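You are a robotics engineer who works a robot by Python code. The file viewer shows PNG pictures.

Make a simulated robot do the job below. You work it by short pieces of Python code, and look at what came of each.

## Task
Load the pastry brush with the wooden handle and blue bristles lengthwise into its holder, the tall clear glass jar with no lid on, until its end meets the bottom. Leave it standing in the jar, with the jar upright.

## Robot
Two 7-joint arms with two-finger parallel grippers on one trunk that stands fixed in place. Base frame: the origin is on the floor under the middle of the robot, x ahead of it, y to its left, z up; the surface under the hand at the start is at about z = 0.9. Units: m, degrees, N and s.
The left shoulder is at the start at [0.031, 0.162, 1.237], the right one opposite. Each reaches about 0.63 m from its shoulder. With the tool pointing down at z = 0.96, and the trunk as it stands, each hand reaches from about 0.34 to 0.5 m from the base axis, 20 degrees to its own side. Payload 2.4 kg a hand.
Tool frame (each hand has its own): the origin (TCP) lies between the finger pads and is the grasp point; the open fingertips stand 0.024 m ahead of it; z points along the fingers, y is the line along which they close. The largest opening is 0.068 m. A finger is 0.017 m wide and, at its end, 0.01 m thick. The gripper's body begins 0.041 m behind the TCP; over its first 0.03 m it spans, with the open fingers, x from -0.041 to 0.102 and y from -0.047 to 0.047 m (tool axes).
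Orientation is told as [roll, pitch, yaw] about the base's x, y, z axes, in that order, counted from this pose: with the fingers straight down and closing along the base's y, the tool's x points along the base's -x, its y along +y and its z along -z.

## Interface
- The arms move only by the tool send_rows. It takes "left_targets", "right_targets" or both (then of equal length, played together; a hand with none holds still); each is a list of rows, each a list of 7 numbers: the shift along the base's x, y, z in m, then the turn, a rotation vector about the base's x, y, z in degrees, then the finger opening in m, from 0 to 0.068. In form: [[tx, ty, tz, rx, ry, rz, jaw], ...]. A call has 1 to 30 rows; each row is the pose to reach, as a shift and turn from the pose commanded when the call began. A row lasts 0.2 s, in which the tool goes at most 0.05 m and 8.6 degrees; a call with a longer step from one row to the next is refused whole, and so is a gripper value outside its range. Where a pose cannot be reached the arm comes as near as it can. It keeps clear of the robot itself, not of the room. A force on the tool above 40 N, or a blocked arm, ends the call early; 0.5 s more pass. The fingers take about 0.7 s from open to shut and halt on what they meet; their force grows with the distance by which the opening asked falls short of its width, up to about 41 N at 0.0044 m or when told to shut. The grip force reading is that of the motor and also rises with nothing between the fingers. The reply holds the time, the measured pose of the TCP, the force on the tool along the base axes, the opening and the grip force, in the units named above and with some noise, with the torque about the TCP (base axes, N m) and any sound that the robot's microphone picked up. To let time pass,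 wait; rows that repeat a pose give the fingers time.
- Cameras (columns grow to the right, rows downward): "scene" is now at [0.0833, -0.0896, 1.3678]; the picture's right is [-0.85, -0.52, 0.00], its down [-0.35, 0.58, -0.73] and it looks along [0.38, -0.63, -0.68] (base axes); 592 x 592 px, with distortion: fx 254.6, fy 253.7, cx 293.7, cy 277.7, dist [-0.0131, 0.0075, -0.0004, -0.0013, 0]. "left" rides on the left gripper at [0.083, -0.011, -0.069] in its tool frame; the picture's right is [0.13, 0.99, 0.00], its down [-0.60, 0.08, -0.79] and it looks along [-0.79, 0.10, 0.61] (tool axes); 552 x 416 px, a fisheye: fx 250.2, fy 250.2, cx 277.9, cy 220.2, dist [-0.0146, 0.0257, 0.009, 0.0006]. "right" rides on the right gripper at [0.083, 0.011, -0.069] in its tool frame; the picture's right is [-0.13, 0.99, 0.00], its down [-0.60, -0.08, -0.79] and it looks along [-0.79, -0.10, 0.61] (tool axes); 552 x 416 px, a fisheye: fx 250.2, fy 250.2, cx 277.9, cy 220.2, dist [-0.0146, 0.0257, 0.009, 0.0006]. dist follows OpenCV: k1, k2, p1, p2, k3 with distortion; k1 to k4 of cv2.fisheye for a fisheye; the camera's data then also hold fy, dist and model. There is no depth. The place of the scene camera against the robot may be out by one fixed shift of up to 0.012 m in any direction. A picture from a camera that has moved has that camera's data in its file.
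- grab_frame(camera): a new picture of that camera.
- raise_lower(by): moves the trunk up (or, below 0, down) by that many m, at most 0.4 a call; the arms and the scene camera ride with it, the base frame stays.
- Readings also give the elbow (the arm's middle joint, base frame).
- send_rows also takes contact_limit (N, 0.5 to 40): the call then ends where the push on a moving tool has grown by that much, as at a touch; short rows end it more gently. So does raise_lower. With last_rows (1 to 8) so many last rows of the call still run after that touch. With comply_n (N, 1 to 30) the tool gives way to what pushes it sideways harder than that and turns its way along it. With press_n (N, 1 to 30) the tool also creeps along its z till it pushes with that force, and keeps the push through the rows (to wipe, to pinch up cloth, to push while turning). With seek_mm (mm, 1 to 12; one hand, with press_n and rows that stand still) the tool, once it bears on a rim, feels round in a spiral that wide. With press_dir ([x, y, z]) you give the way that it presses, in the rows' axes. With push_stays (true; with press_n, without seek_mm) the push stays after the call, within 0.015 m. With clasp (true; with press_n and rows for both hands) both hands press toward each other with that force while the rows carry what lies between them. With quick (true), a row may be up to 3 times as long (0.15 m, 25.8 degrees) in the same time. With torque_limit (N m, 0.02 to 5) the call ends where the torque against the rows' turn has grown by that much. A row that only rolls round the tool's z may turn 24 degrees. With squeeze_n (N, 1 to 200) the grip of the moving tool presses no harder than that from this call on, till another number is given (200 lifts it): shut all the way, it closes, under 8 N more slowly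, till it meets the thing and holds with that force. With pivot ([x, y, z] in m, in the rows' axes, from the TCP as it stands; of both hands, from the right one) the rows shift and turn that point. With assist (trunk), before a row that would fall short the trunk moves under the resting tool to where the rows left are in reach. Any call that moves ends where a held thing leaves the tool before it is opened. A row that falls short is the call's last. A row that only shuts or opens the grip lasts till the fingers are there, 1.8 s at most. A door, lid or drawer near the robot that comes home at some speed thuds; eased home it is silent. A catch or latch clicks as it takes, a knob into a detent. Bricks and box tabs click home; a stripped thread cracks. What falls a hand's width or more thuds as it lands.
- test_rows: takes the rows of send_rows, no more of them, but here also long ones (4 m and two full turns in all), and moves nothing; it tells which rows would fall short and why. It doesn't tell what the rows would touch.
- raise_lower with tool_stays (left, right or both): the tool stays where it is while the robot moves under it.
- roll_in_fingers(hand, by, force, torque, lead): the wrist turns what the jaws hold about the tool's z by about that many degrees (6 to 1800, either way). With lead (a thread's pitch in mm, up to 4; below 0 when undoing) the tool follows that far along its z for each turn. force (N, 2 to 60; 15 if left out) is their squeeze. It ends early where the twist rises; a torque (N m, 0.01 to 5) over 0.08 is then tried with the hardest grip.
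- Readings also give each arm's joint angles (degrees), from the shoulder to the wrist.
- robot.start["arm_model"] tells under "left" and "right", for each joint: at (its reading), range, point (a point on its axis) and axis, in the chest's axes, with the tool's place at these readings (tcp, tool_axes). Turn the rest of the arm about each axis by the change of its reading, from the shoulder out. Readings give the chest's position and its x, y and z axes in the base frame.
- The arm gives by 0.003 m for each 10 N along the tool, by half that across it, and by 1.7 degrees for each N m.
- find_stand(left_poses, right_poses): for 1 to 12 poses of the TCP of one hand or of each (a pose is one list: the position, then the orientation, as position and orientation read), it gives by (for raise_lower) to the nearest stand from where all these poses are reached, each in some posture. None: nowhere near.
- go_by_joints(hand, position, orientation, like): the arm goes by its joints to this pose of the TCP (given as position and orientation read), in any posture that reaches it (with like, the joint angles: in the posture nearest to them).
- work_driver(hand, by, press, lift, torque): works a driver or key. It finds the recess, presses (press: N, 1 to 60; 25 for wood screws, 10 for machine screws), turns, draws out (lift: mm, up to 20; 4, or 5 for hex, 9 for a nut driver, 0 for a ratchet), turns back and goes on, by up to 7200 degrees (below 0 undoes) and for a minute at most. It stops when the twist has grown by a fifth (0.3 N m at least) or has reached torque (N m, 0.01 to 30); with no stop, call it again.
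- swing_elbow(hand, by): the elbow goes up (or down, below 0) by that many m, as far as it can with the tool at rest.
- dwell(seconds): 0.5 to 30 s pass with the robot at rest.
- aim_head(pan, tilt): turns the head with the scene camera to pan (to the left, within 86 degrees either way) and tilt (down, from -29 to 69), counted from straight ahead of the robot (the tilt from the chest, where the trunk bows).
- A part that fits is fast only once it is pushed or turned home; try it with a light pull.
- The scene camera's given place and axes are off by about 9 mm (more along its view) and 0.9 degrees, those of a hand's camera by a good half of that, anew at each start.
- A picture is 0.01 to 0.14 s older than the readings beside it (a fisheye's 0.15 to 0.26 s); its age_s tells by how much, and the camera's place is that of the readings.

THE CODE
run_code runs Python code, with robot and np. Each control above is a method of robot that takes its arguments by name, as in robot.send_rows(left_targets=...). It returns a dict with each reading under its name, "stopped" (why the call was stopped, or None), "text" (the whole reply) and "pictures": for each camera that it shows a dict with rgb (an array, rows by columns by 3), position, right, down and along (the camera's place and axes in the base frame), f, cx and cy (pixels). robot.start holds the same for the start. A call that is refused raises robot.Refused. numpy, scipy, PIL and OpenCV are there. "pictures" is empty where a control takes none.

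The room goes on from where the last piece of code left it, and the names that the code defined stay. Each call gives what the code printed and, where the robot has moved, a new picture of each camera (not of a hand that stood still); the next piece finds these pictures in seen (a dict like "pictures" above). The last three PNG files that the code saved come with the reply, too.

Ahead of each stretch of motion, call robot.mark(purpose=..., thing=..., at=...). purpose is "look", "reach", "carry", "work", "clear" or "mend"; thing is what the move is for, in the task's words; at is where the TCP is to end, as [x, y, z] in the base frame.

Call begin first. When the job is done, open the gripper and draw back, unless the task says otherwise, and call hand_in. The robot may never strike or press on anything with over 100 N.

Request:
begin()

```text
The code runs in /workdir/runs/start0.
clock: 0.0
left_position: [0.275, -0.0476, 1.1517]
left_orientation: [0.1, 0.2, -0.1]
left_ft_force: [0.9, -1.0, -0.6]
left_torque: [0.0, 0.0, -0.04]
left_opening: 0.068
left_grip_force: 0.1
left_joint angles: [87.1, 4.1, -64.8, 103.6, 90.2, -115.3, 98.2]
left_elbow: [0.2713, 0.1543, 1.2279]
right_position: [0.1208, -0.4314, 1.1417]
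right_orientation: [0.2, 0.1, 0.1]
right_ft_force: [-0.3, 0.0, 0.6]
right_torque: [-0.03, 0.01, 0.01]
right_opening: 0.0681
right_grip_force: 0.1
right_joint angles: [116.1, 13.5, 82.5, 116.1, 68.7, 81.6, 50.5]
right_elbow: [0.2355, -0.2415, 1.3315]
trunk travel left (down, up): [-0.451, 0.399]
chest position: [0.0157, -0.0029, 1.2393]
chest axes: [[0.9988, 0.0003, -0.0482], [-0.0002, 1.0, 0.0022], [0.0482, -0.0022, 0.9988]]
head pan, tilt: [-58.6, 42.5]
at 0 s; pictures: scene, right, left
```

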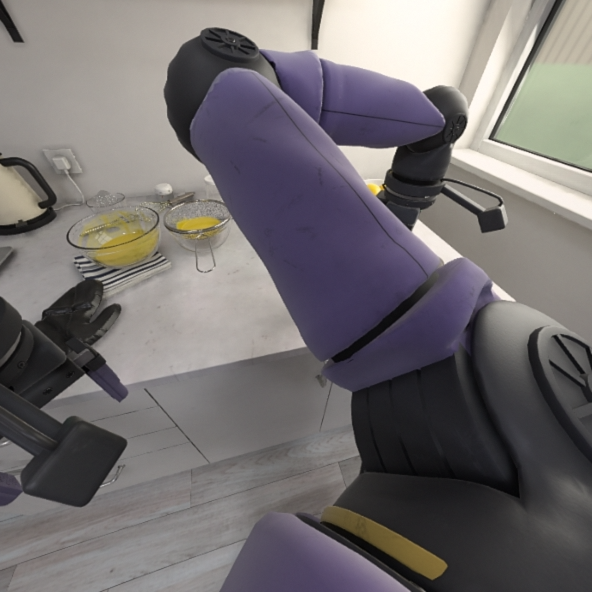

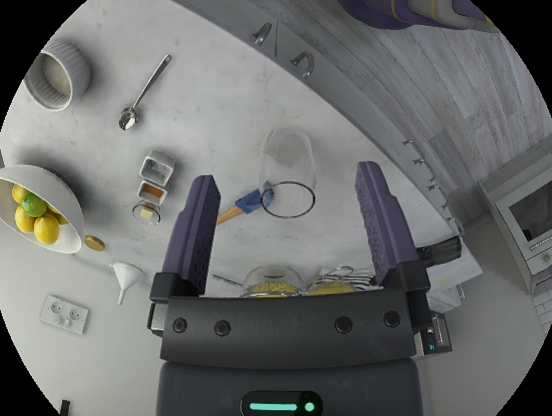

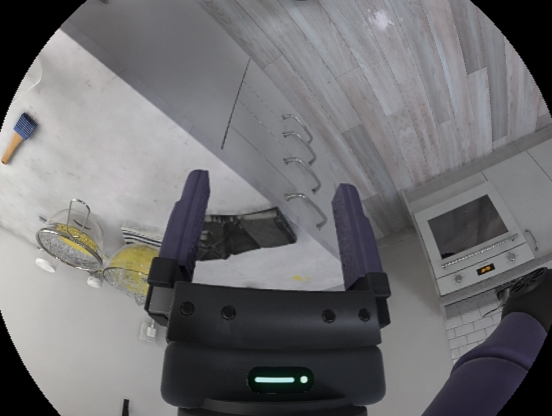

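```python
import cv2, json
from PIL import Image
S=robot.start
print(S.keys())
for k,p in S['pictures'].items():
    print(k,{a:(b if a!='rgb' else b.shape) for a,b in p.items()})
print(json.dumps(S['arm_model'],default=lambda x:np.array(x).tolist()))
def up(p,box,s,name):
    im=Image.fromarray(p['rgb']).crop(box); im=im.resize((im.width*s,im.height*s),Image.BICUBIC); im.save(name)
up(S['pictures']['right'],(180,100,360,300),5,'r.png')
up(S['pictures']['left'],(0,40,140,240),5,'l.png')
up(S['pictures']['right'],(0,0,552,416),2,'rf.png')
```

```text
dict_keys(['stopped', 'text', 'clock', 'left_position', 'left_orientation', 'left_ft_force', 'left_torque', 'left_opening', 'left_grip_force', 'left_joint angles', 'left_elbow', 'right_position', 'right_orientation', 'right_ft_force', 'right_torque', 'right_opening', 'right_grip_force', 'right_joint angles', 'right_elbow', 'trunk travel left (down, up)', 'chest position', 'chest axes', 'head pan, tilt', 'pictures', 'arm_model'])
scene {'position': array([ 0.0833, -0.0896,  1.3678]), 'right': array([-0.8538, -0.5206,  0.0023]), 'down': array([-0.3548,  0.5787, -0.7343]), 'along': array([ 0.3809, -0.6278, -0.6788]), 'f': 254.6, 'cx': 293.7, 'cy': 277.7, 'fy': 253.7, 'dist': array([-0.0131,  0.0075, -0.0004, -0.0013,  0.    ]), 'model': 'radial', 'age_s': 0.042, 'rgb': (592, 592, 3)}
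right {'position': array([ 0.0374, -0.42  ,  1.2103]), 'right': array([0.1304, 0.9915, 0.0019]), 'down': array([ 0.6064, -0.0812,  0.791 ]), 'along': array([ 0.7845, -0.102 , -0.6118]), 'f': 250.2, 'cx': 277.9, 'cy': 220.2, 'fy': 250.2, 'dist': array([-0.0146,  0.0257,  0.009 ,  0.0006]), 'model': 'fisheye', 'age_s': 0.17, 'rgb': (416, 552, 3)}
left {'position': array([ 0.1907, -0.0574,  1.2234]), 'right': array([-0.1303,  0.9914,  0.0011]), 'down': array([0.6046, 0.0785, 0.7926]), 'along': array([ 0.7858,  0.104 , -0.6097]), 'f': 250.2, 'cx': 277.9, 'cy': 220.2, 'fy': 250.2, 'dist': array([-0.0146,  0.0257,  0.009 ,  0.0006]), 'model': 'fisheye', 'age_s': 0.179, 'rgb': (416, 552, 3)}
{"left": {"at": [87.08, 4.14, -64.82, 103.58, 90.17, -115.32, 98.25], "range": [[-66.0, 170.0], [-23.0, 147.0], [-147.0, 147.0], [2.0, 144.0], [-164.0, 164.0], [-115.0, 115.0], [-172.0, 172.0]], "point": [[0.015, 0.1038, -0.0001], [0.015, 0.1649, -0.0002], [0.0865, 0.1701, -0.0036], [0.2556, 0.1585, -0.0003], [0.2708, 0.0917, 0.031], [0.2481, -0.0424, 0.0945], [0.2509, -0.0426, 0.0396]], "axis": [[-0.0001, -1.0, 0.0022], [0.0469, 0.0022, 0.9989], [-0.9963, -0.072, 0.047], [-0.0118, -0.4264, -0.9045], [0.1512, 0.8934, -0.4231], [-0.9884, 0.143, -0.0512], [-0.0513, 0.0029, 0.9987]], "slides": [false, false, false, false, false, false, false], "tcp": [0.2566, -0.0429, -0.0713], "tool_axes": [[-0.9987, -0.0004, -0.0513], [-0.0002, 1.0, -0.003], [0.0513, -0.0029, -0.9987]]}, "right": {"at": [116.15, 13.5, 82.45, 116.07, 68.67, 81.65, 50.54], "range": [[-66.0, 170.0], [-23.0, 147.0], [-147.0, 147.0], [2.0, 144.0], [-164.0, 164.0], [-115.0, 115.0], [-172.0, 172.0]], "point": [[0.015, -0.0984, 0.0004], [0.015, -0.1596, 0.0005], [0.0775, -0.1762, 0.0316], [0.2164, -0.2404, 0.1044], [0.1899, -0.311,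 0.1024], [0.0966, -0.4256, 0.0762], [0.0994, -0.4258, 0.0213]], "axis": [[-0.0001, -1.0, 0.0022], [0.4443, -0.002, -0.8959], [0.8711, -0.2326, 0.4325], [0.413, -0.1297, -0.9015], [-0.6215, -0.7636, -0.1748], [0.7703, -0.6363, 0.0411], [0.0508, -0.0029, -0.9987]], "slides": [false, false, false, false, false, false, false], "tcp": [0.105, -0.4261, -0.0896], "tool_axes": [[-0.9987, 0.0011, -0.0508], [0.0012, 1.0, -0.0029], [0.0508, -0.0029, -0.9987]]}}
at 0 s; pictures: r.png, l.png, rf.png
```

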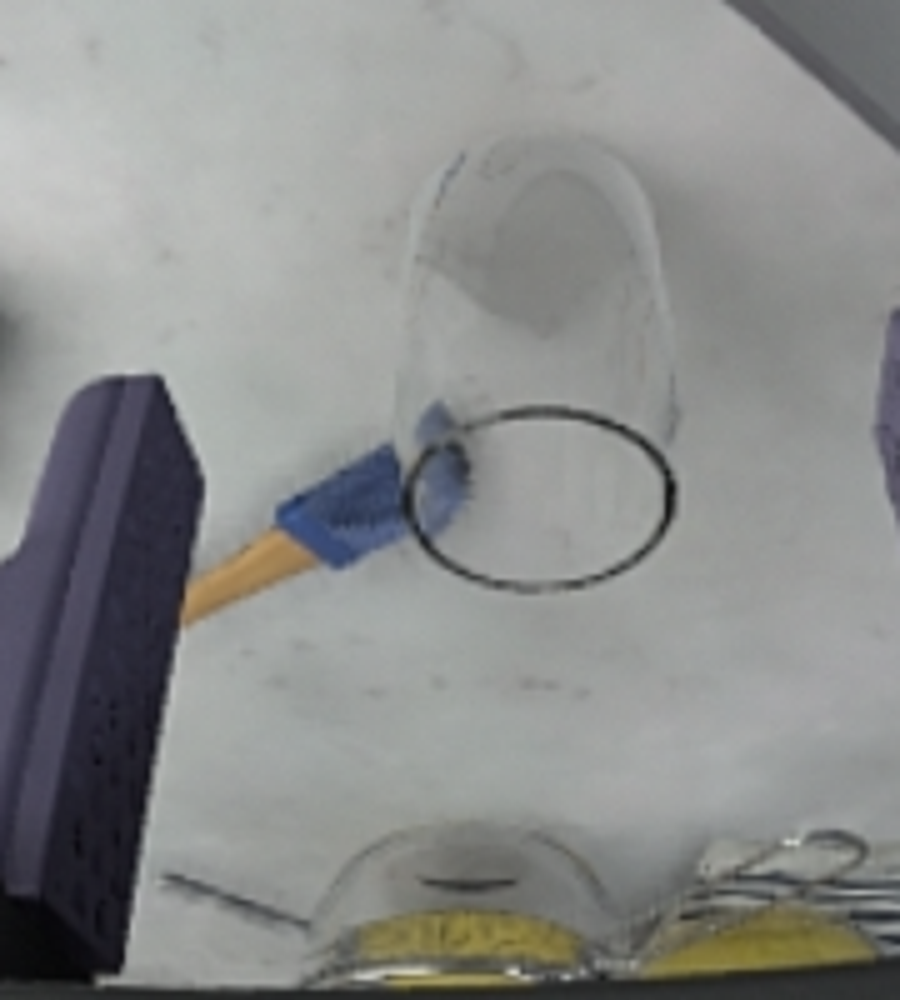

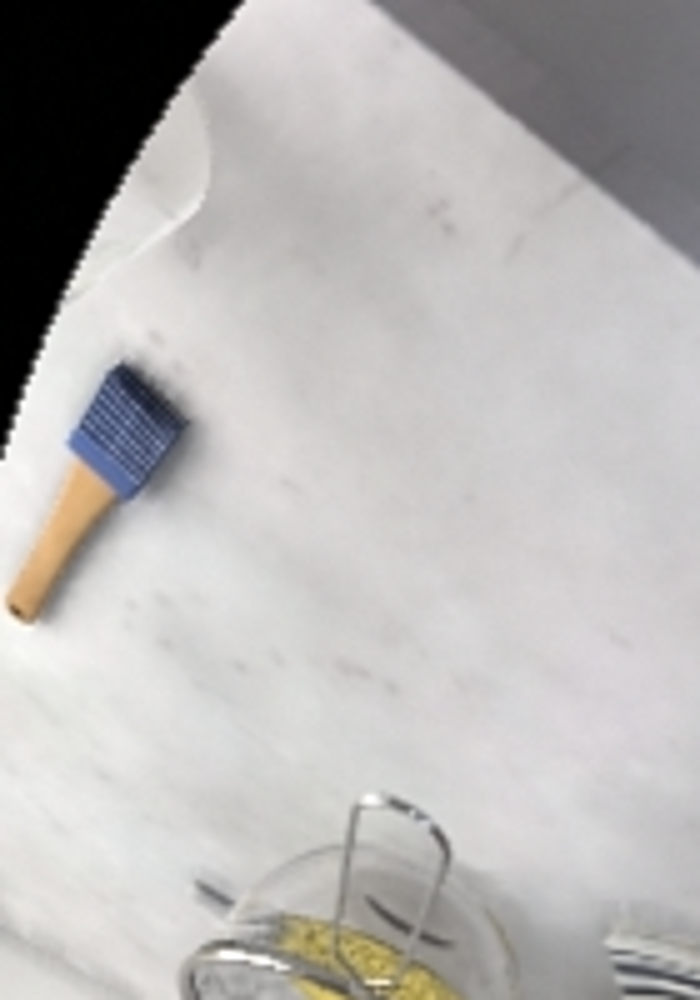

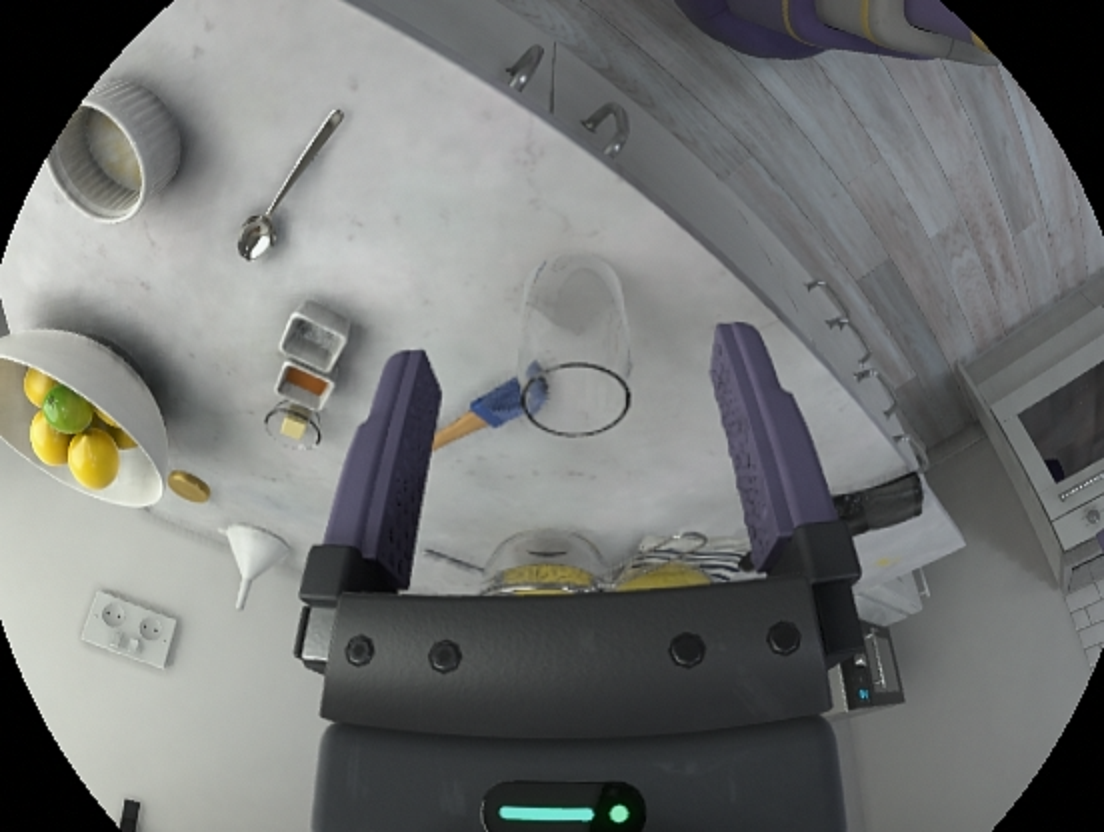

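```python
from scipy.spatial.transform import Rotation as Rot
from scipy.optimize import least_squares
np.set_printoptions(precision=4,suppress=True,linewidth=150)
def Kof(p): return np.array([[p['f'],0,p['cx']],[0,p.get('fy',p['f']),p['cy']],[0,0,1.]])
def Rof(p): return np.stack([p['right'],p['down'],p['along']],1)
def ray(p,u,v):
    if p['model']=='fisheye':
        x=(u-p['cx'])/p['f'];y=(v-p['cy'])/p['fy'];td=np.hypot(x,y);k=p['dist'];t=td
        for _ in range(30):
            f=t*(1+k[0]*t**2+k[1]*t**4+k[2]*t**6+k[3]*t**8)-td
            t-=f/(1+3*k[0]*t**2+5*k[1]*t**4+7*k[2]*t**6+9*k[3]*t**8)
        d=np.array([np.sin(t)*x/td,np.sin(t)*y/td,np.cos(t)])
    else:
        q=cv2.undistortPoints(np.array([[[u,v]]],float),Kof(p),p['dist'])[0,0]; d=np.array([q[0],q[1],1])
    d=Rof(p)@d; return d/np.linalg.norm(d)
def proj(p,X):
    X=np.atleast_2d(X); c=(X-p['position'])@Rof(p)
    if p['model']=='fisheye':
        r=np.hypot(c[:,0],c[:,1]);t=np.arctan2(r,c[:,2]);k=p['dist']
        td=t*(1+k[0]*t**2+k[1]*t**4+k[2]*t**6+k[3]*t**8)
        return np.stack([p['cx']+p['f']*td*c[:,0]/r,p['cy']+p['fy']*td*c[:,1]/r],1)
    return cv2.projectPoints(c,np.zeros(3),np.zeros(3),Kof(p),p['dist'])[0][:,0]
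def onz(p,u,v,z):
    d=ray(p,u,v); return p['position']+d*(z-p['position'][2])/d[2]
def tri(obs):
    A=np.zeros((3,3));b=np.zeros(3)
    for p,u,v in obs:
        d=ray(p,u,v);M=np.eye(3)-np.outer(d,d);A+=M;b+=M@p['position']
    X=np.linalg.solve(A,b)
    return X,[np.round(proj(p,X)[0]-[u,v],1) for p,u,v in obs]
R0=S['pictures']['right'];L0=S['pictures']['left'];C0=S['pictures']['scene']
r=lambda x,y:(R0,180+(x+.5)/5-.5,100+(y+.5)/5-.5)
l=lambda x,y:(L0,(x+.5)/5-.5,40+(y+.5)/5-.5)
print('collar a',tri([r(277,520),l(68,443)]))
print('collar b',tri([r(335,569),l(124,500)]))
print('spot',tri([r(535,684),l(350,668)]))
print('spot',tri([r(582,693),l(393,686)]))
print('spot',tri([r(438,683),l(278,659)]))
print('spot',tri([r(375,692),l(240,665)]))
for z in (.9,.91,.92):
    print(z,'handle end',onz(*l(17,618),z),'tips',onz(*l(120,365),z),onz(*l(185,422),z),'collar',onz(*l(68,443),z),onz(*l(124,500),z))
    print('   R collar',onz(*r(277,520),z),onz(*r(335,569),z),onz(*r(185,605),z))
for z in (1.0,1.02,1.04,1.06):
    P=np.array([onz(*r(*q),z) for q in [(405,497),(672,497),(540,411),(540,588)]]);print(z,P.mean(0),np.linalg.norm(P[0]-P[1]),np.linalg.norm(P[2]-P[3]))
print('base near',onz(*r(540,135),.9))
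# top view
def top(p,z,x0,x1,y0,y1,res):
    xs=np.arange(x1,x0,-res);ys=np.arange(y1,y0,-res)
    X,Y=np.meshgrid(xs,ys,indexing='ij');uv=proj(p,np.stack([X.ravel(),Y.ravel(),np.full(X.size,z)],1)).astype(np.float32)
    im=cv2.remap(p['rgb'],uv[:,0].reshape(X.shape),uv[:,1].reshape(X.shape),cv2.INTER_CUBIC)
    im=np.ascontiguousarray(im)
    st=0.1 if res>0.0005 else 0.02
    for x in np.arange(np.ceil(x0/st)*st,x1,st):
        i=int(round((x1-x)/res));cv2.putText(im,'%.2f'%x,(0,i),0,.4,(255,0,0),1)
        for y in np.arange(np.ceil(y0/st)*st,y1,st):
            j=int(round((y1-y)/res));cv2.circle(im,(j,i),1,(255,0,0),-1);cv2.putText(im,'%.2f'%y,(j-15,12),0,.4,(255,0,0),1)
    return im
Image.fromarray(top(R0,.9,-.3,.6,-1.0,-.1,.001)).save('t1.png')
Image.fromarray(top(L0,.9,-.3,.6,-1.0,-.1,.001)).save('t2.png')
```

```text
collar a (array([ 0.3723, -0.5449,  0.906 ]), [array([-0.3,  1.9]), array([ 0.7, -1.7])])
collar b (array([ 0.4004, -0.5287,  0.9078]), [array([-0.3,  1.5]), array([ 0.5, -1.3])])
spot (array([ 0.5007, -0.461 ,  0.899 ]), [array([-0.1,  0.8]), array([ 0.3, -0.8])])
spot (array([ 0.5107, -0.4407,  0.8992]), [array([-0.1,  0.8]), array([ 0.3, -0.8])])
spot (array([ 0.4962, -0.5043,  0.8982]), [array([-0.2,  1. ]), array([ 0.4, -1. ])])
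spot (array([ 0.5013, -0.5343,  0.897 ]), [array([-0.2,  1. ]), array([ 0.4, -0.9])])
0.9 handle end [ 0.4712 -0.68    0.9   ] tips [ 0.3488 -0.5029  0.9   ] [ 0.3757 -0.4828  0.9   ] collar [ 0.3795 -0.5593  0.9   ] [ 0.4088 -0.5446  0.9   ]
   R collar [ 0.3738 -0.5453  0.9   ] [ 0.4054 -0.53    0.9   ] [ 0.4198 -0.5979  0.9   ]
0.91 handle end [ 0.4625 -0.6608  0.91  ] tips [ 0.3439 -0.4891  0.91  ] [ 0.37   -0.4696  0.91  ] collar [ 0.3737 -0.5437  0.91  ] [ 0.4021 -0.5295  0.91  ]
   R collar [ 0.3629 -0.5412  0.91  ] [ 0.3936 -0.5264  0.91  ] [ 0.4074 -0.5921  0.91  ]
0.92 handle end [ 0.4539 -0.6415  0.92  ] tips [ 0.339  -0.4754  0.92  ] [ 0.3643 -0.4565  0.92  ] collar [ 0.3678 -0.5282  0.92  ] [ 0.3953 -0.5144  0.92  ]
   R collar [ 0.3521 -0.5372  0.92  ] [ 0.3817 -0.5229  0.92  ] [ 0.3951 -0.5864  0.92  ]
1.0 [ 0.2676 -0.4378  1.    ] 0.06661420096265623 0.06588707601594063
1.02 [ 0.2457 -0.4361  1.02  ] 0.060279041574862066 0.05962106783563247
1.04 [ 0.2238 -0.4344  1.04  ] 0.053943882187067846 0.05335505965532427
1.06 [ 0.2019 -0.4327  1.06  ] 0.04760872279927356 0.04708905147501607
base near [ 0.2227 -0.43    0.9   ]
at 0 s; pictures: t1.png, t2.png
```

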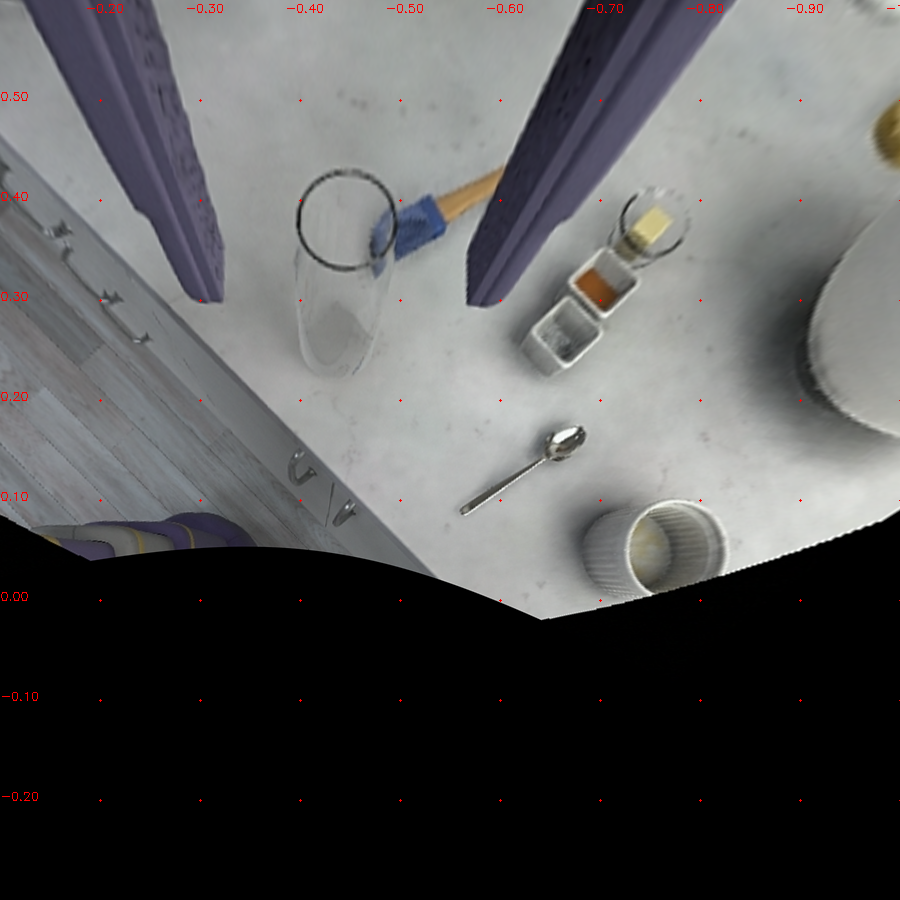

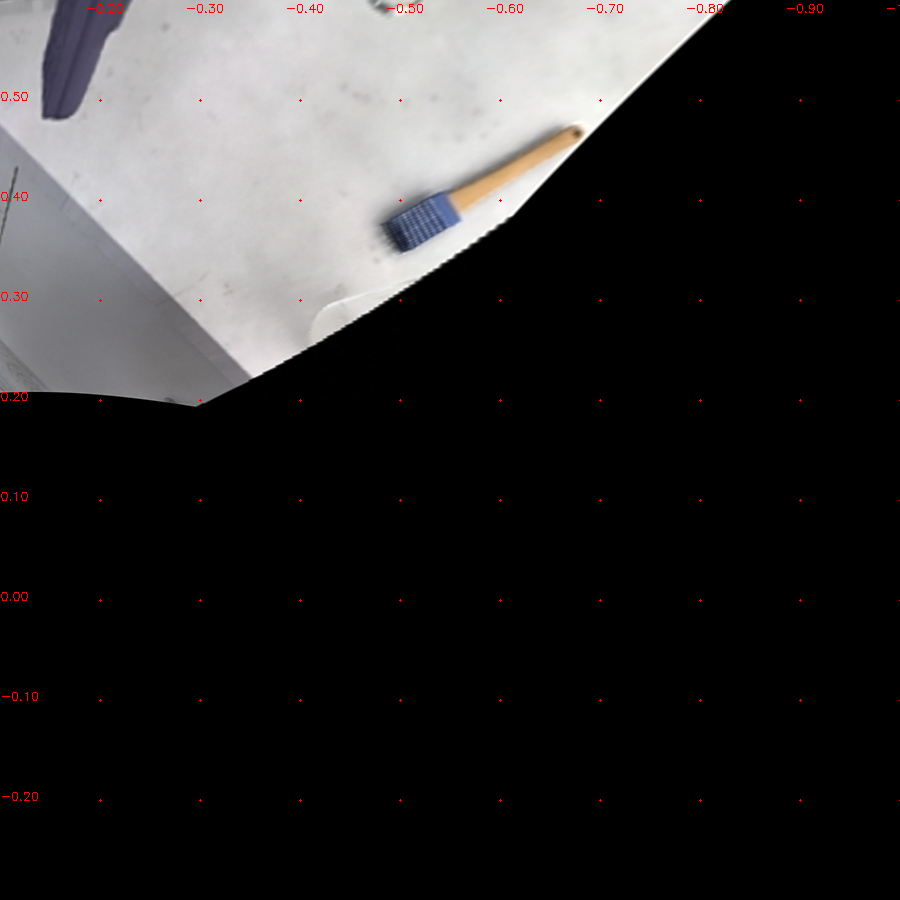

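```python
AM={k:np.array(v) for k,v in S['arm_model']['right'].items()}
def fk(q,st=S,dz=0):
    Rm=np.eye(3);t=np.zeros(3);pts=[]
    for i in range(7):
        p=AM['point'][i];pts.append(Rm@p+t)
        Ri=Rot.from_rotvec(AM['axis'][i]/np.linalg.norm(AM['axis'][i])*np.radians(q[i]-AM['at'][i])).as_matrix()
        t=t+Rm@(p-Ri@p);Rm=Rm@Ri
    C=np.array(st['chest axes']).T;c=np.array(st['chest position'])+[0,0,dz]
    return C@(Rm@AM['tcp']+t)+c, C@Rm@AM['tool_axes'].T, np.array(pts)@C.T+c
q0=np.array(S['right_joint angles']);print(fk(q0))
D0=np.diag([-1.,1,-1])
def rpy2R(o): return Rot.from_euler('xyz',o,degrees=True).as_matrix()@D0
def R2rpy(R): return Rot.from_matrix(R@D0).as_euler('xyz',degrees=True)
def ik(P,R,qs,st=S,dz=0,w=1e-5):
    def f(q):
        p,Rm,_=fk(q,st,dz);return np.r_[p-P,0.2*Rot.from_matrix(Rm@R.T).as_rotvec(),w*(q-qs)]
    s=least_squares(f,np.clip(qs,AM['range'][:,0]+.1,AM['range'][:,1]-.1),bounds=(AM['range'][:,0],AM['range'][:,1]))
    return s.x,np.linalg.norm(s.fun[:6])
def row(P,R,jaw,P0,Rc): return list(P-P0)+list(np.degrees(Rot.from_matrix(R@Rc.T).as_rotvec()))+[jaw]
P0=np.array(S['right_position']);Rc=rpy2R(S['right_orientation'])
G=np.array([0.381,-0.529,0.906])
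for side in (0,1):
  for al in (0,10,20,25,30,35):
    Rg=rpy2R([0,-al,-59]) if side==0 else rpy2R([0,al,121])
    Pg=G-Rg[:,2]*0.02
    fs=robot.find_stand(right_poses=[list(Pg)+list(R2rpy(Rg))])
    print(side,al,Pg,fs['text'])
    print('    ',robot.test_rows(right_targets=[row(Pg+[0,0,.17],Rg,.068,P0,Rc),row(Pg,Rg,.068,P0,Rc)])['text'])
```

```text
(array([ 0.1163, -0.4287,  1.1435]), array([[-1.    ,  0.0004,  0.0018],
       [ 0.0004,  1.    , -0.0007],
       [-0.0018, -0.0008, -1.    ]]), array([[ 0.0307, -0.1013,  1.2388],
       [ 0.0307, -0.1625,  1.2387],
       [ 0.0947, -0.1791,  1.2667],
       [ 0.237 , -0.2435,  1.3324],
       [ 0.2104, -0.3141,  1.3315],
       [ 0.116 , -0.4286,  1.3095],
       [ 0.1161, -0.4287,  1.2545]]))
0 0 [ 0.381 -0.529  0.926] by: None
     right hand would fall short: row 1, 2 (row 1: joint 7 at its end (1 is at the shoulder); short by 0.047 m and 9.0 degrees; no clear posture reaches the last pose from here; with assist the robot looks for a place from which the rows are in reach)
0 10 [ 0.3792 -0.526   0.9257] by: None
     right hand would fall short: row 1, 2 (row 1: joint 7 at its end (1 is at the shoulder); short by 0.02 m and 4.0 degrees; the last pose is in reach with the trunk moved by -0.15 m; with assist the robot looks for a place from which the rows are in reach)
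0 20 [ 0.3775 -0.5231  0.9248] by: -0.2
     right hand would fall short: row 2 (row 2: joint 7 at its end (1 is at the shoulder); short by 0.067 m and 0.0 degrees; the last pose is in reach with the trunk moved by -0.05 m; with assist the robot looks for a place from which the rows are in reach)
0 25 [ 0.3766 -0.5218  0.9241] by: -0.2
     right hand would fall short: row 2 (row 2: joint 7 at its end (1 is at the shoulder); short by 0.014 m and 0.0 degrees; another posture of the arm reaches the last pose; with assist the robot looks for a place from which the rows are in reach)
0 30 [ 0.3758 -0.5204  0.9233] by: -0.2
     every row is in reach
0 35 [ 0.3751 -0.5192  0.9224] by: -0.2
     every row is in reach
1 0 [ 0.381 -0.529  0.926] by: None
     right hand would fall short: row 1, 2 (row 1: the arm is stretched; short by 0.049 m and 20.0 degrees; no clear posture reaches the last pose from here; with assist the robot looks for a place from which the rows are in reach)
1 10 [ 0.3792 -0.526   0.9257] by: None
     right hand would fall short: row 1, 2 (row 1: the arm is stretched; short by 0.014 m and 5.0 degrees; the last pose is in reach with the trunk moved by -0.15 m; with assist the robot looks for a place from which the rows are in reach)
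1 20 [ 0.3775 -0.5231  0.9248] by: -0.2
     right hand would fall short: row 2 (row 2: the arm is stretched; short by 0.021 m and 0.0 degrees; the last pose is in reach with the trunk moved by -0.05 m; with assist the robot looks for a place from which the rows are in reach)
1 25 [ 0.3766 -0.5218  0.9241] by: -0.2
     every row is in reach
1 30 [ 0.3758 -0.5204  0.9233] by: -0.2
     every row is in reach
1 35 [ 0.3751 -0.5192  0.9224] by: -0.2
     every row is in reach
at 0 s; pictures: scene
```

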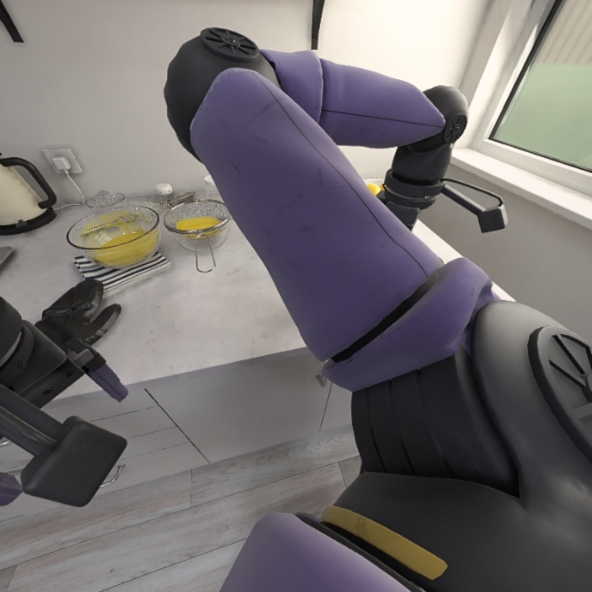

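```python
def interp(Pa,Ra,Pb,Rb,n):
    rv=Rot.from_matrix(Rb@Ra.T).as_rotvec()
    return [(Pa+(Pb-Pa)*s,Rot.from_rotvec(rv*s).as_matrix()@Ra) for s in np.linspace(0,1,n+1)[1:]]
def track(path,q,st=S,dz=0,pr=False):
    em=0
    for P,R in path:
        q,e=ik(P,R,q,st,dz);em=max(em,e)
        if pr: print(P,np.round(q),round(e,4),fk(q,st,dz)[2][3])
    return q,em
J=np.array([0.255,-0.437,0.905])
for dz in (0,-.06):
 for side in (0,1):
  al=28
  Rg=rpy2R([0,-al,-59]) if side==0 else rpy2R([0,al,121])
  Pg=G-Rg[:,2]*0.02
  qg,e=track(interp(P0,Rc,Pg+[0,0,.15],Rg,10)+interp(Pg+[0,0,.15],Rg,Pg,Rg,4),q0,dz=dz)
  print('dz',dz,'side',side,'grasp',np.round(qg),round(e,4),'elbow',fk(qg,dz=dz)[2][3])
  b=np.array([np.cos(np.radians(-59)),np.sin(np.radians(-59)),0]);n=np.cross([0,0,1],b)
  E=G+b*0.153
  for yaw in (-180,-150,-120,-90,-60,-30,0,30,60,90,120,150):
    T=Rot.from_euler('z',yaw,degrees=True).as_matrix()@Rot.from_rotvec(n*np.radians(75)).as_matrix()
    bb=T@b;Ef=J+np.r_[bb[:2],0]*0.055
    Pf=Ef+T@(Pg-E);Rf=T@Rg
    Pa=Pf-bb*.13
    path=interp(Pg,Rg,Pg+[0,0,.1],Rg,3)+interp(Pg+[0,0,.1],Rg,Pa,Rf,12)
    qa,e1=track(path,qg,dz=dz);qf,e2=track(interp(Pa,Rf,Pf,Rf,4),qa,dz=dz)
    print('  ',yaw,np.round(qa),round(e1,3),np.round(qf),round(e2,3),'elb',fk(qf,dz=dz)[2][3])
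```

```text
dz 0 side 0 grasp [ 74.  25. 116.  36.  90.  38. 172.] 0.0012 elbow [ 0.2232 -0.2836  1.1602]
   -180 [170.  27. 128. 114. 164.  12. 172.] 0.088 [170.  48. 125. 128. 164.  41. 172.] 0.08 elb [ 0.0769 -0.354   1.3769]
   -150 [170.  25. 136. 114. 164.   7. 172.] 0.038 [169.  45. 128. 124. 152.  31. 170.] 0.027 elb [ 0.0834 -0.3456  1.3856]
   -120 [170.  29. 138. 121. 141.  19. 172.] 0.083 [170.  50. 125. 120. 120.  30. 172.] 0.07 elb [ 0.0754 -0.359   1.3702]
   -90 [170.  30. 123. 128. 101.  46. 172.] 0.116 [163.  50. 121. 116.  90.  45. 172.] 0.104 elb [ 0.0906 -0.3593  1.3635]
   -60 [122.  18.  95. 101.  75. 115. 172.] 0.085 [100.  30. 108.  89.  90. 114. 172.] 0.076 elb [ 0.2257 -0.3025  1.2552]
   -30 [126.  21. 103.  80.  54. 115. 172.] 0.042 [ 98.  33. 110.  63.  74. 115. 172.] 0.036 elb [ 0.2187 -0.3124  1.2487]
   0 [134.  30. 125.  60.  21. 115. 172.] 0.012 [ 99.  41. 131.  35.  42. 115. 172.] 0.012 elb [ 0.1992 -0.3342  1.2411]
   30 [123.  24. 117.  55.  14. 115. 139.] 0.0 [ 96.  40. 147.  24.  14. 115. 155.] 0.002 elb [ 0.2069 -0.3259  1.2275]
   60 [107.   9.  93.  67.  29. 100.  98.] 0.0 [ 90.  15. 104.  52.  40.  97. 114.] 0.0 elb [ 0.2555 -0.247   1.2234]
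   90 [107.  -1.  92.  83.  31.  74.  74.] 0.0 [ 91.  -2. 102.  78.  40.  69.  88.] 0.0 elb [ 0.2705 -0.1777  1.2269]
   120 [112.  -9.  96.  98.  39.  47.  46.] 0.0 [ 96. -13. 108. 100.  49.  38.  57.] 0.0 elb [ 0.2692 -0.1316  1.2458]
   150 [131.  -8. 111. 111.  54.  19.   3.] 0.0 [104. -15. 116. 118. 117.  21. -33.] 0.0 elb [ 0.2659 -0.1249  1.2731]
dz 0 side 1 grasp [ 72.  25. 113.  35.  92.  39.  -6.] 0.0 elbow [ 0.2212 -0.2845  1.1569]
   -180 [151.   3. 121. 117. 110.  15.  91.] 0.0 [115.  -1. 123. 127. 154.  44.  74.] 0.0 elb [ 0.2573 -0.1786  1.3181]
   -150 [138.   3. 106. 115. 106.  56.  77.] 0.0 [121.  14. 120. 124. 136.  67.  49.] 0.0 elb [ 0.236  -0.2438  1.3343]
   -120 [136.  11. 102. 106.  96.  80.  61.] 0.0 [124.  27. 117. 111. 110.  78.  36.] 0.0 elb [ 0.2104 -0.2919  1.3329]
   -90 [132.  19. 102.  92.  85. 100.  46.] 0.0 [118.  34. 116.  91.  91.  92.  29.] 0.0 elb [ 0.202  -0.3169  1.3074]
   -60 [128.  25. 103.  76.  72. 115.  30.] 0.0 [109.  40. 119.  67.  77. 105.  22.] 0.0 elb [ 0.1964 -0.3331  1.2754]
   -30 [136.  34. 122.  61.  41. 115.  19.] 0.0 [107.  49. 140.  40.  47. 110.  18.] 0.0 elb [ 0.1741 -0.3551  1.254 ]
   0 [145.  42. 147.  56.   2. 115.  10.] 0.006 [101.  46. 147.  29.  28. 115.  -1.] 0.008 elb [ 0.1881 -0.3444  1.2386]
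   30 [123.  24. 117.  55.  14. 115. -41.] 0.0 [ 96.  40. 147.  24.  14. 115. -25.] 0.002 elb [ 0.207  -0.3259  1.2275]
   60 [105.   9.  90.  67.  31. 101. -84.] 0.0 [ 89.  14. 101.  52.  43.  98. -67.] 0.0 elb [ 0.2555 -0.2458  1.2187]
   90 [ 104.   -1.   89.   83.   35.   76. -108.] 0.0 [ 89.  -3.  99.  78.  44.  71. -94.] 0.0 elb [ 0.2701 -0.1761  1.2186]
   120 [ 109.   -9.   92.   99.   44.   49. -138.] 0.0 [  93.  -14.  104.  100.   55.   40. -126.] 0.0 elb [ 0.2688 -0.1283  1.2341]
   150 [ 133.   -7.  113.  111.   47.   17. -172.] 0.0 [ 127.    3.  138.  118.   51.  -13. -166.] 0.0 elb [ 0.2388 -0.1916  1.356 ]
dz -0.06 side 0 grasp [ 80.  18. 102.  52. 103.  49. 163.] 0.0 elbow [ 0.2443 -0.259   1.1246]
   -180 [170.  21. 131.  95. 164. -18. 172.] 0.102 [170.  36. 125. 131. 164.  38. 172.] 0.099 elb [ 0.0847 -0.3197  1.3527]
   -150 [170.  21. 139. 100. 164. -13. 172.] 0.065 [170.  31. 130. 128. 160.  25. 172.] 0.056 elb [ 0.0897 -0.3024  1.3654]
   -120 [170.  28. 147.  91. 164. -28. 153.] 0.104 [170.  37. 125. 127. 127.  33. 172.] 0.099 elb [ 0.0842 -0.3239  1.349 ]
   -90 [130.  17.  89. 121.  87. 115. 172.] 0.15 [170.  40. 116. 123.  91.  46. 172.] 0.136 elb [ 0.0784 -0.3354  1.3391]
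   -60 [131.  15.  90. 101.  69. 115. 172.] 0.106 [111.  27. 101.  93.  81. 115. 172.] 0.094 elb [ 0.2224 -0.2953  1.238 ]
   -30 [136.  17. 100.  82.  48. 115. 172.] 0.065 [112.  31. 106.  68.  63. 115. 172.] 0.055 elb [ 0.215  -0.3059  1.2366]
   0 [145.  25. 122.  66.  17. 115. 172.] 0.037 [116.  38. 130.  44.  30. 115. 172.] 0.028 elb [ 0.1977 -0.327   1.2332]
   30 [138.  22. 124.  59.  -0. 115. 145.] 0.02 [114.  38. 147.  36.   1. 115. 156.] 0.013 elb [ 0.2064 -0.3206  1.2237]
   60 [106.  13.  74.  59.  35. 112.  87.] 0.0 [ 90.  13.  86.  55.  49. 107. 103.] 0.0 elb [ 0.2582 -0.2406  1.172 ]
   90 [103.   2.  73.  76.  40.  88.  61.] 0.0 [88. -4. 83. 80. 51. 82. 74.] 0.0 elb [ 0.2704 -0.1731  1.1613]
   120 [105.  -7.  74.  92.  53.  65.  32.] 0.0 [ 89. -16.  86. 102.  64.  55.  41.] 0.0 elb [ 0.2675 -0.1221  1.1659]
   150 [110. -11.  77. 104.  77.  54. -10.] 0.0 [ 95. -20.  92. 120. 100.  42. -16.] 0.0 elb [ 0.264  -0.1043  1.1879]
dz -0.06 side 1 grasp [ 86.  20. 114.  52.  90.  42. -18.] 0.0 elbow [ 0.2457 -0.265   1.1445]
   -180 [133.  -9.  96. 110.  90.  45. 124.] 0.0 [114. -11. 107. 129. 132.  49.  96.] 0.0 elb [ 0.2563 -0.1433  1.2602]
   -150 [138.  -2.  96. 109.  96.  64.  92.] 0.0 [126.   6. 109. 126. 124.  68.  61.] 0.0 elb [ 0.2308 -0.2128  1.3025]
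   -120 [140.   8.  95. 100.  90.  85.  72.] 0.0 [131.  20. 107. 113. 103.  81.  45.] 0.0 elb [ 0.2053 -0.2671  1.307 ]
   -90 [139.  17.  97.  85.  81. 104.  56.] 0.0 [128.  29. 107.  93.  85.  95.  35.] 0.0 elb [ 0.1953 -0.3017  1.2856]
   -60 [142.  26. 106.  69.  63. 115.  42.] 0.0 [127.  39. 116.  69.  64. 103.  27.] 0.0 elb [ 0.1779 -0.3308  1.2675]
   -30 [160.  45. 147.  54.  12. 115.  46.] 0.002 [129.  53. 147.  44.  24. 109.  28.] 0.0 elb [ 0.1507 -0.3618  1.2401]
   0 [157.  37. 143.  62.  -0. 115.  14.] 0.03 [120.  45. 147.  40.  14. 115.   2.] 0.021 elb [ 0.1812 -0.3423  1.2328]
   30 [138.  22. 124.  59.  -0. 115. -35.] 0.02 [114.  38. 147.  36.   1. 115. -24.] 0.013 elb [ 0.2065 -0.3205  1.2238]
   60 [114.  12.  88.  59.  23. 108. -85.] 0.0 [ 98.  13.  99.  55.  35. 102. -71.] 0.0 elb [ 0.2573 -0.2416  1.1964]
   90 [ 114.    0.   88.   76.   25.   81. -109.] 0.0 [ 99.  -3.  98.  80.  35.  73. -96.] 0.0 elb [ 0.2699 -0.1737  1.2022]
   120 [ 120.   -8.   92.   92.   32.   55. -135.] 0.0 [ 105.  -15.  104.  102.   42.   42. -125.] 0.0 elb [ 0.2642 -0.127   1.2246]
   150 [ 135.  -10.  104.  104.   42.   31. -170.] 0.0 [ 132.   -7.  128.  120.   53.    1. -170.] 0.0 elb [ 0.2262 -0.1551  1.3189]
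at 0 s; pictures: none, as the robot has not moved
```

```python
cmdP=P0.copy();cmdR=Rc.copy();cmdJ=0.068
def ease(n,a=0.25):
    t=np.linspace(0,1,n+1)[1:];v=1/(1-a)
    return np.where(t<a,v*t**2/(2*a),np.where(t>1-a,1-v*(1-t)**2/(2*a),v*(t-a/2)))
def line(P,R,jaw,n,a=0.25):
    rv=Rot.from_matrix(R@cmdR.T).as_rotvec()
    return [(cmdP+(P-cmdP)*s,Rot.from_rotvec(rv*s).as_matrix()@cmdR,cmdJ+(jaw-cmdJ)*s) for s in ease(n,a)]
def rows(path): return [[float(x) for x in row(P,R,min(max(j,0),.068),cmdP,cmdR)] for P,R,j in path]
def test(path):
    t=robot.test_rows(right_targets=rows(path))['text'];print(t);return 'every row' in t
def go(path,**k):
    global cmdP,cmdR,cmdJ,last
    last=robot.send_rows(right_targets=rows(path),**k)
    cmdP,cmdR,cmdJ=path[-1]
    if last['stopped']:
        cmdP=np.array(last['right_position']);cmdR=rpy2R(last['right_orientation'])
    print('\n'.join(x for x in last['text'].split('\n') if not x.startswith('left')));return last
W1=np.array([0.325,-0.50,1.10]);R1=rpy2R([0,22,121])
path=line(W1,R1,.068,20)
if test(path):
    robot.mark(purpose='reach',thing='pastry brush',at=[0.376,-0.521,0.924])
    go(path)
```

```text
every row is in reach
clock: 5.0
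right_position: [0.3247, -0.4985, 1.1]
right_orientation: [-0.4, 22.1, 120.4]
right_ft_force: [-0.2, 0.8, -0.1]
right_torque: [0.0, -0.01, 0.01]
right_opening: 0.0681
right_grip_force: 0.0
right_joint angles: [109.7, 9.6, 103.7, 83.0, 83.6, 57.5, -34.0]
right_elbow: [0.2528, -0.2279, 1.3005]
right joints allow a turn about the tool's z of: [200.0, -140.0]
trunk travel left (down, up): [-0.451, 0.399]
chest position: [0.0174, -0.0032, 1.2387]
chest axes: [[0.9988, 0.0001, -0.0488], [0.0, 1.0, 0.0022], [0.0488, -0.0022, 0.9988]]
head pan, tilt: [-58.6, 42.5]
at 5 s; pictures: scene, right
```

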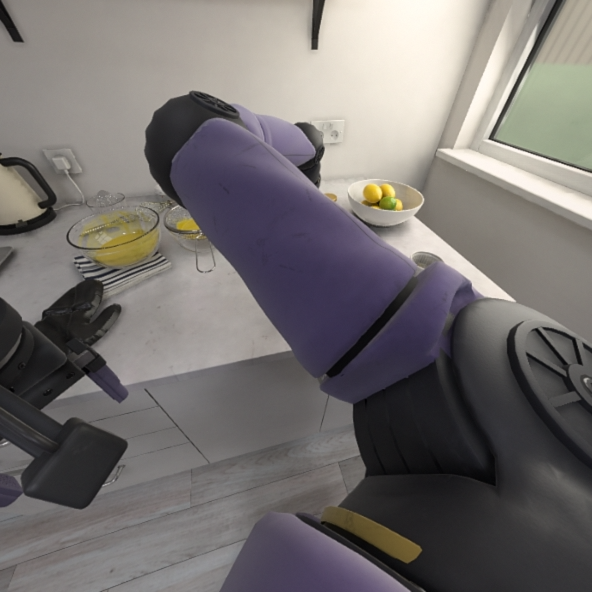

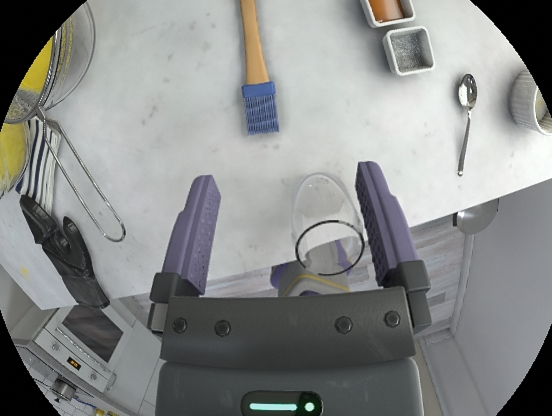

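```python
Ra=robot.grab_frame(camera='right')['pictures']['right']
La=robot.grab_frame(camera='left')['pictures']['left']
up(Ra,(210,0,310,150),7,'a.png')
up(Ra,(270,160,390,290),8,'b.png')
up(La,(0,90,60,180),11,'c.png')
print(Ra['position'],La['position'])
```

```text
[ 0.3406 -0.547   1.1956] [ 0.191  -0.0571  1.2233]
at 5 s; pictures: a.png, b.png, c.png
```

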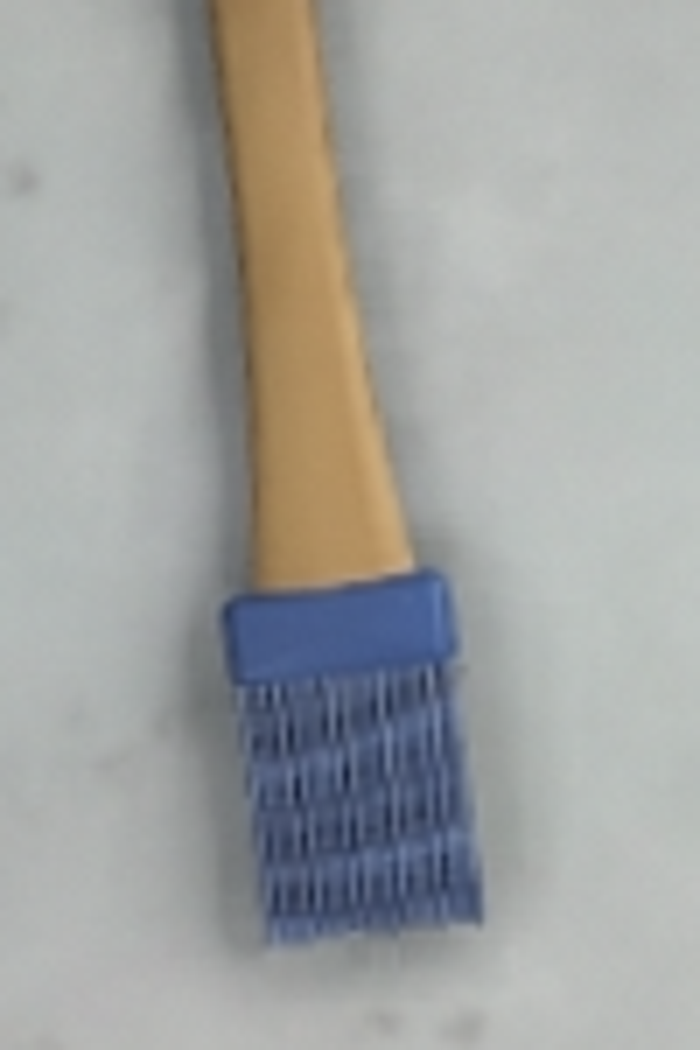

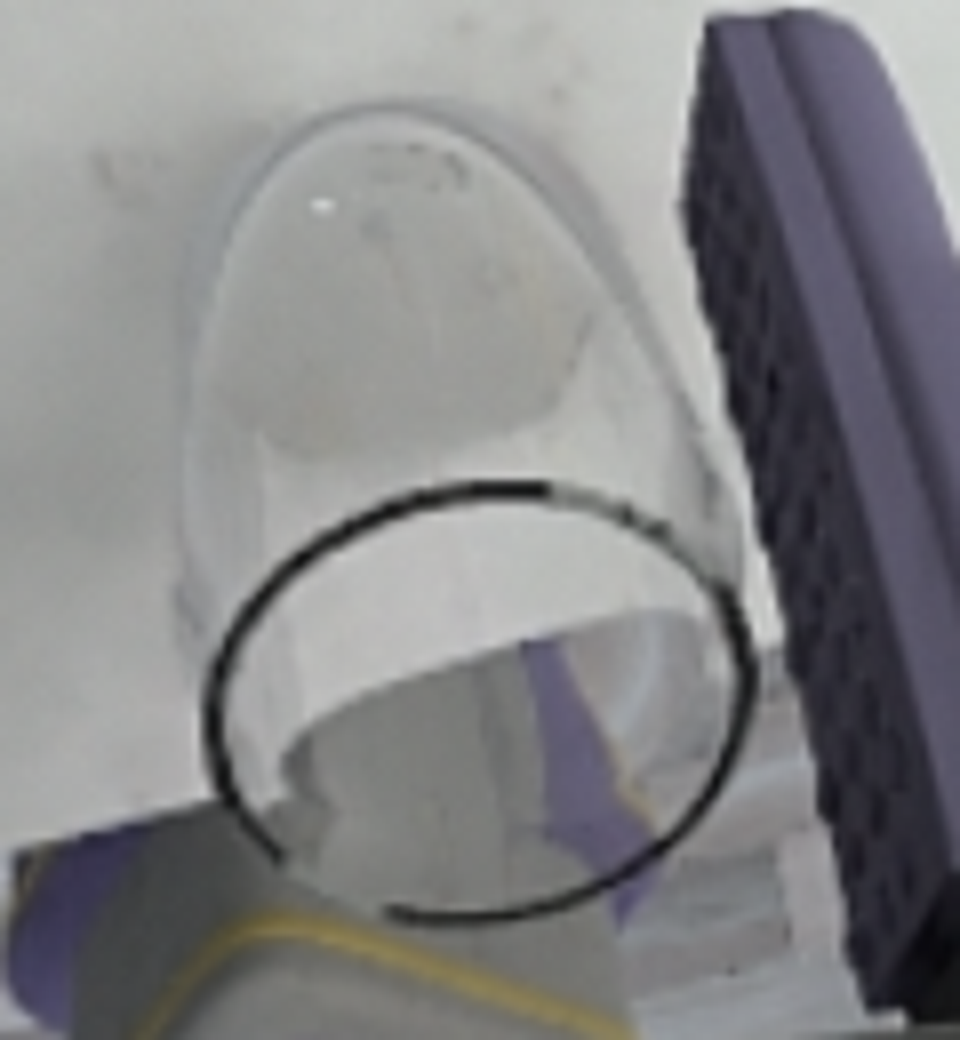

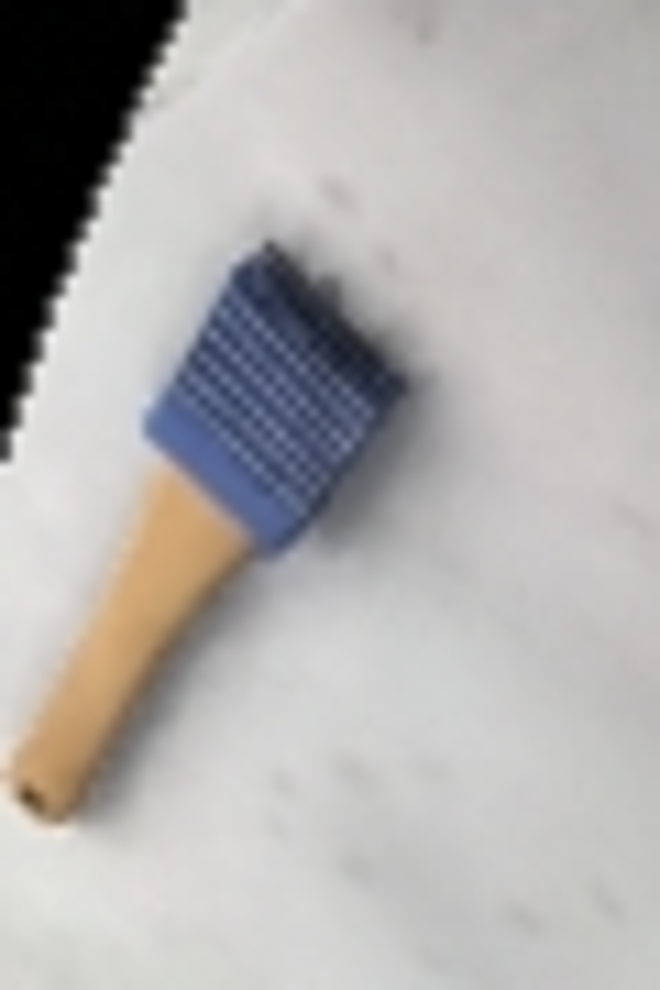

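```python
def mk(p,x0,y0,s): return lambda x,y:(p,x0+(x+.5)/s-.5,y0+(y+.5)/s-.5)
a=mk(Ra,210,0,7);bq=mk(Ra,270,160,8);c=mk(La,0,90,11)
for nm,o in dict(ca=[r(277,518),a(447,568),c(143,428)],cb=[r(335,569),a(222,600),c(272,562)],ta=[a(485,922),c(238,262)],tb=[a(268,945),c(378,405)],s1=[a(463,1027),c(335,190)],s2=[a(380,1022),c(387,257)]).items():
    print(nm,tri(o),tri(o[:2]))
rim0=[r(*q) for q in [(406,497),(672,497),(540,411),(540,588),(450,437),(630,432),(450,562),(632,561)]]
rim1=[bq(*q) for q in [(212,715),(747,670),(500,488),(470,918),(260,598),(350,527),(245,820),(620,878),(705,795),(725,600),(640,520)]]
def fitrim(obs):
    def f(x): return [np.hypot(*(onz(p,u,v,x[2])[:2]-x[:2]))-x[3] for p,u,v in obs]
    s=least_squares(f,[.255,-.437,1.01,.03]);return s.x,s.fun
print(fitrim(rim0+rim1))
for z in (1.0,1.01,1.02):
  for obs in (rim0,rim1):
    s=least_squares(lambda x:[np.hypot(*(onz(p,u,v,z)[:2]-x[:2]))-x[2] for p,u,v in obs],[.255,-.437,.03]);print(z,s.x)
for z in (.91,.915):
    print(z,[onz(*a(*q),z) for q in [(447,568),(222,600),(460,655),(235,686),(485,922),(268,945),(212,3),(318,3)]])
Image.fromarray(np.hstack([top(R0,.9,.05,.6,-.8,-.3,.001),top(Ra,.9,.05,.6,-.8,-.3,.001),top(La,.9,.05,.6,-.8,-.3,.001)])).save('t1.png')
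```

```text
ca (array([ 0.3666, -0.5429,  0.909 ]), [array([-0.3,  1.4]), array([-4.4, -0.3]), array([-1. , -3.3])]) (array([ 0.3627, -0.543 ,  0.9086]), [array([-0.9, -0.1]), array([-1.1,  1. ])])
cb (array([ 0.3966, -0.5261,  0.9106]), [array([0.5, 1.2]), array([-3.1, -1. ]), array([-0.7, -2.9])]) (array([ 0.3929, -0.5263,  0.9106]), [array([-0.,  0.]), array([-0.1,  0. ])])
ta (array([ 0.3379, -0.4923,  0.913 ]), [array([-4.5, -0.5]), array([-1.7, -2.3])]) (array([ 0.3379, -0.4923,  0.913 ]), [array([-4.5, -0.5]), array([-1.7, -2.3])])
tb (array([ 0.3679, -0.4748,  0.9131]), [array([-3.5, -0.2]), array([-1.1, -1.9])]) (array([ 0.3679, -0.4748,  0.9131]), [array([-3.5, -0.2]), array([-1.1, -1.9])])
s1 (array([ 0.3328, -0.4724,  0.9038]), [array([-3.6, -0.4]), array([-1.4, -2. ])]) (array([ 0.3328, -0.4724,  0.9038]), [array([-3.6, -0.4]), array([-1.4, -2. ])])
s2 (array([ 0.3459, -0.4675,  0.9037]), [array([-3.5, -0.3]), array([-1.2, -1.9])]) (array([ 0.3459, -0.4675,  0.9037]), [array([-3.5, -0.3]), array([-1.2, -1.9])])
(array([ 0.2515, -0.4368,  1.0159,  0.0306]), array([ 0.    ,  0.0003, -0.0006,  0.0002, -0.0007,  0.0001, -0.0012,  0.0003, -0.    ,  0.0006,  0.0003, -0.0002,  0.0001,  0.0001, -0.0005,
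        0.0005, -0.0002,  0.0005,  0.0004]))
1.0 [ 0.2692 -0.4376  0.0329]
1.0 [ 0.2434 -0.4274  0.0334]
1.01 [ 0.2582 -0.4368  0.0314]
1.01 [ 0.2484 -0.4335  0.0317]
1.02 [ 0.2472 -0.436   0.0298]
1.02 [ 0.2534 -0.4396  0.03  ]
0.91 [array([ 0.362 , -0.5445,  0.91  ]), array([ 0.3929, -0.5263,  0.91  ]), array([ 0.3544, -0.5323,  0.91  ]), array([ 0.3856, -0.5138,  0.91  ]), array([ 0.3329, -0.4933,  0.91  ]), array([ 0.3642, -0.4754,  0.91  ]), array([ 0.4336, -0.618 ,  0.91  ]), array([ 0.4181, -0.6234,  0.91  ])]
0.915 [array([ 0.3616, -0.5445,  0.915 ]), array([ 0.392 , -0.5266,  0.915 ]), array([ 0.3542, -0.5325,  0.915 ]), array([ 0.3848, -0.5144,  0.915 ]), array([ 0.3331, -0.4943,  0.915 ]), array([ 0.3638, -0.4766,  0.915 ]), array([ 0.432 , -0.6168,  0.915 ]), array([ 0.4167, -0.6221,  0.915 ])]
at 5 s; pictures: t1.png
```

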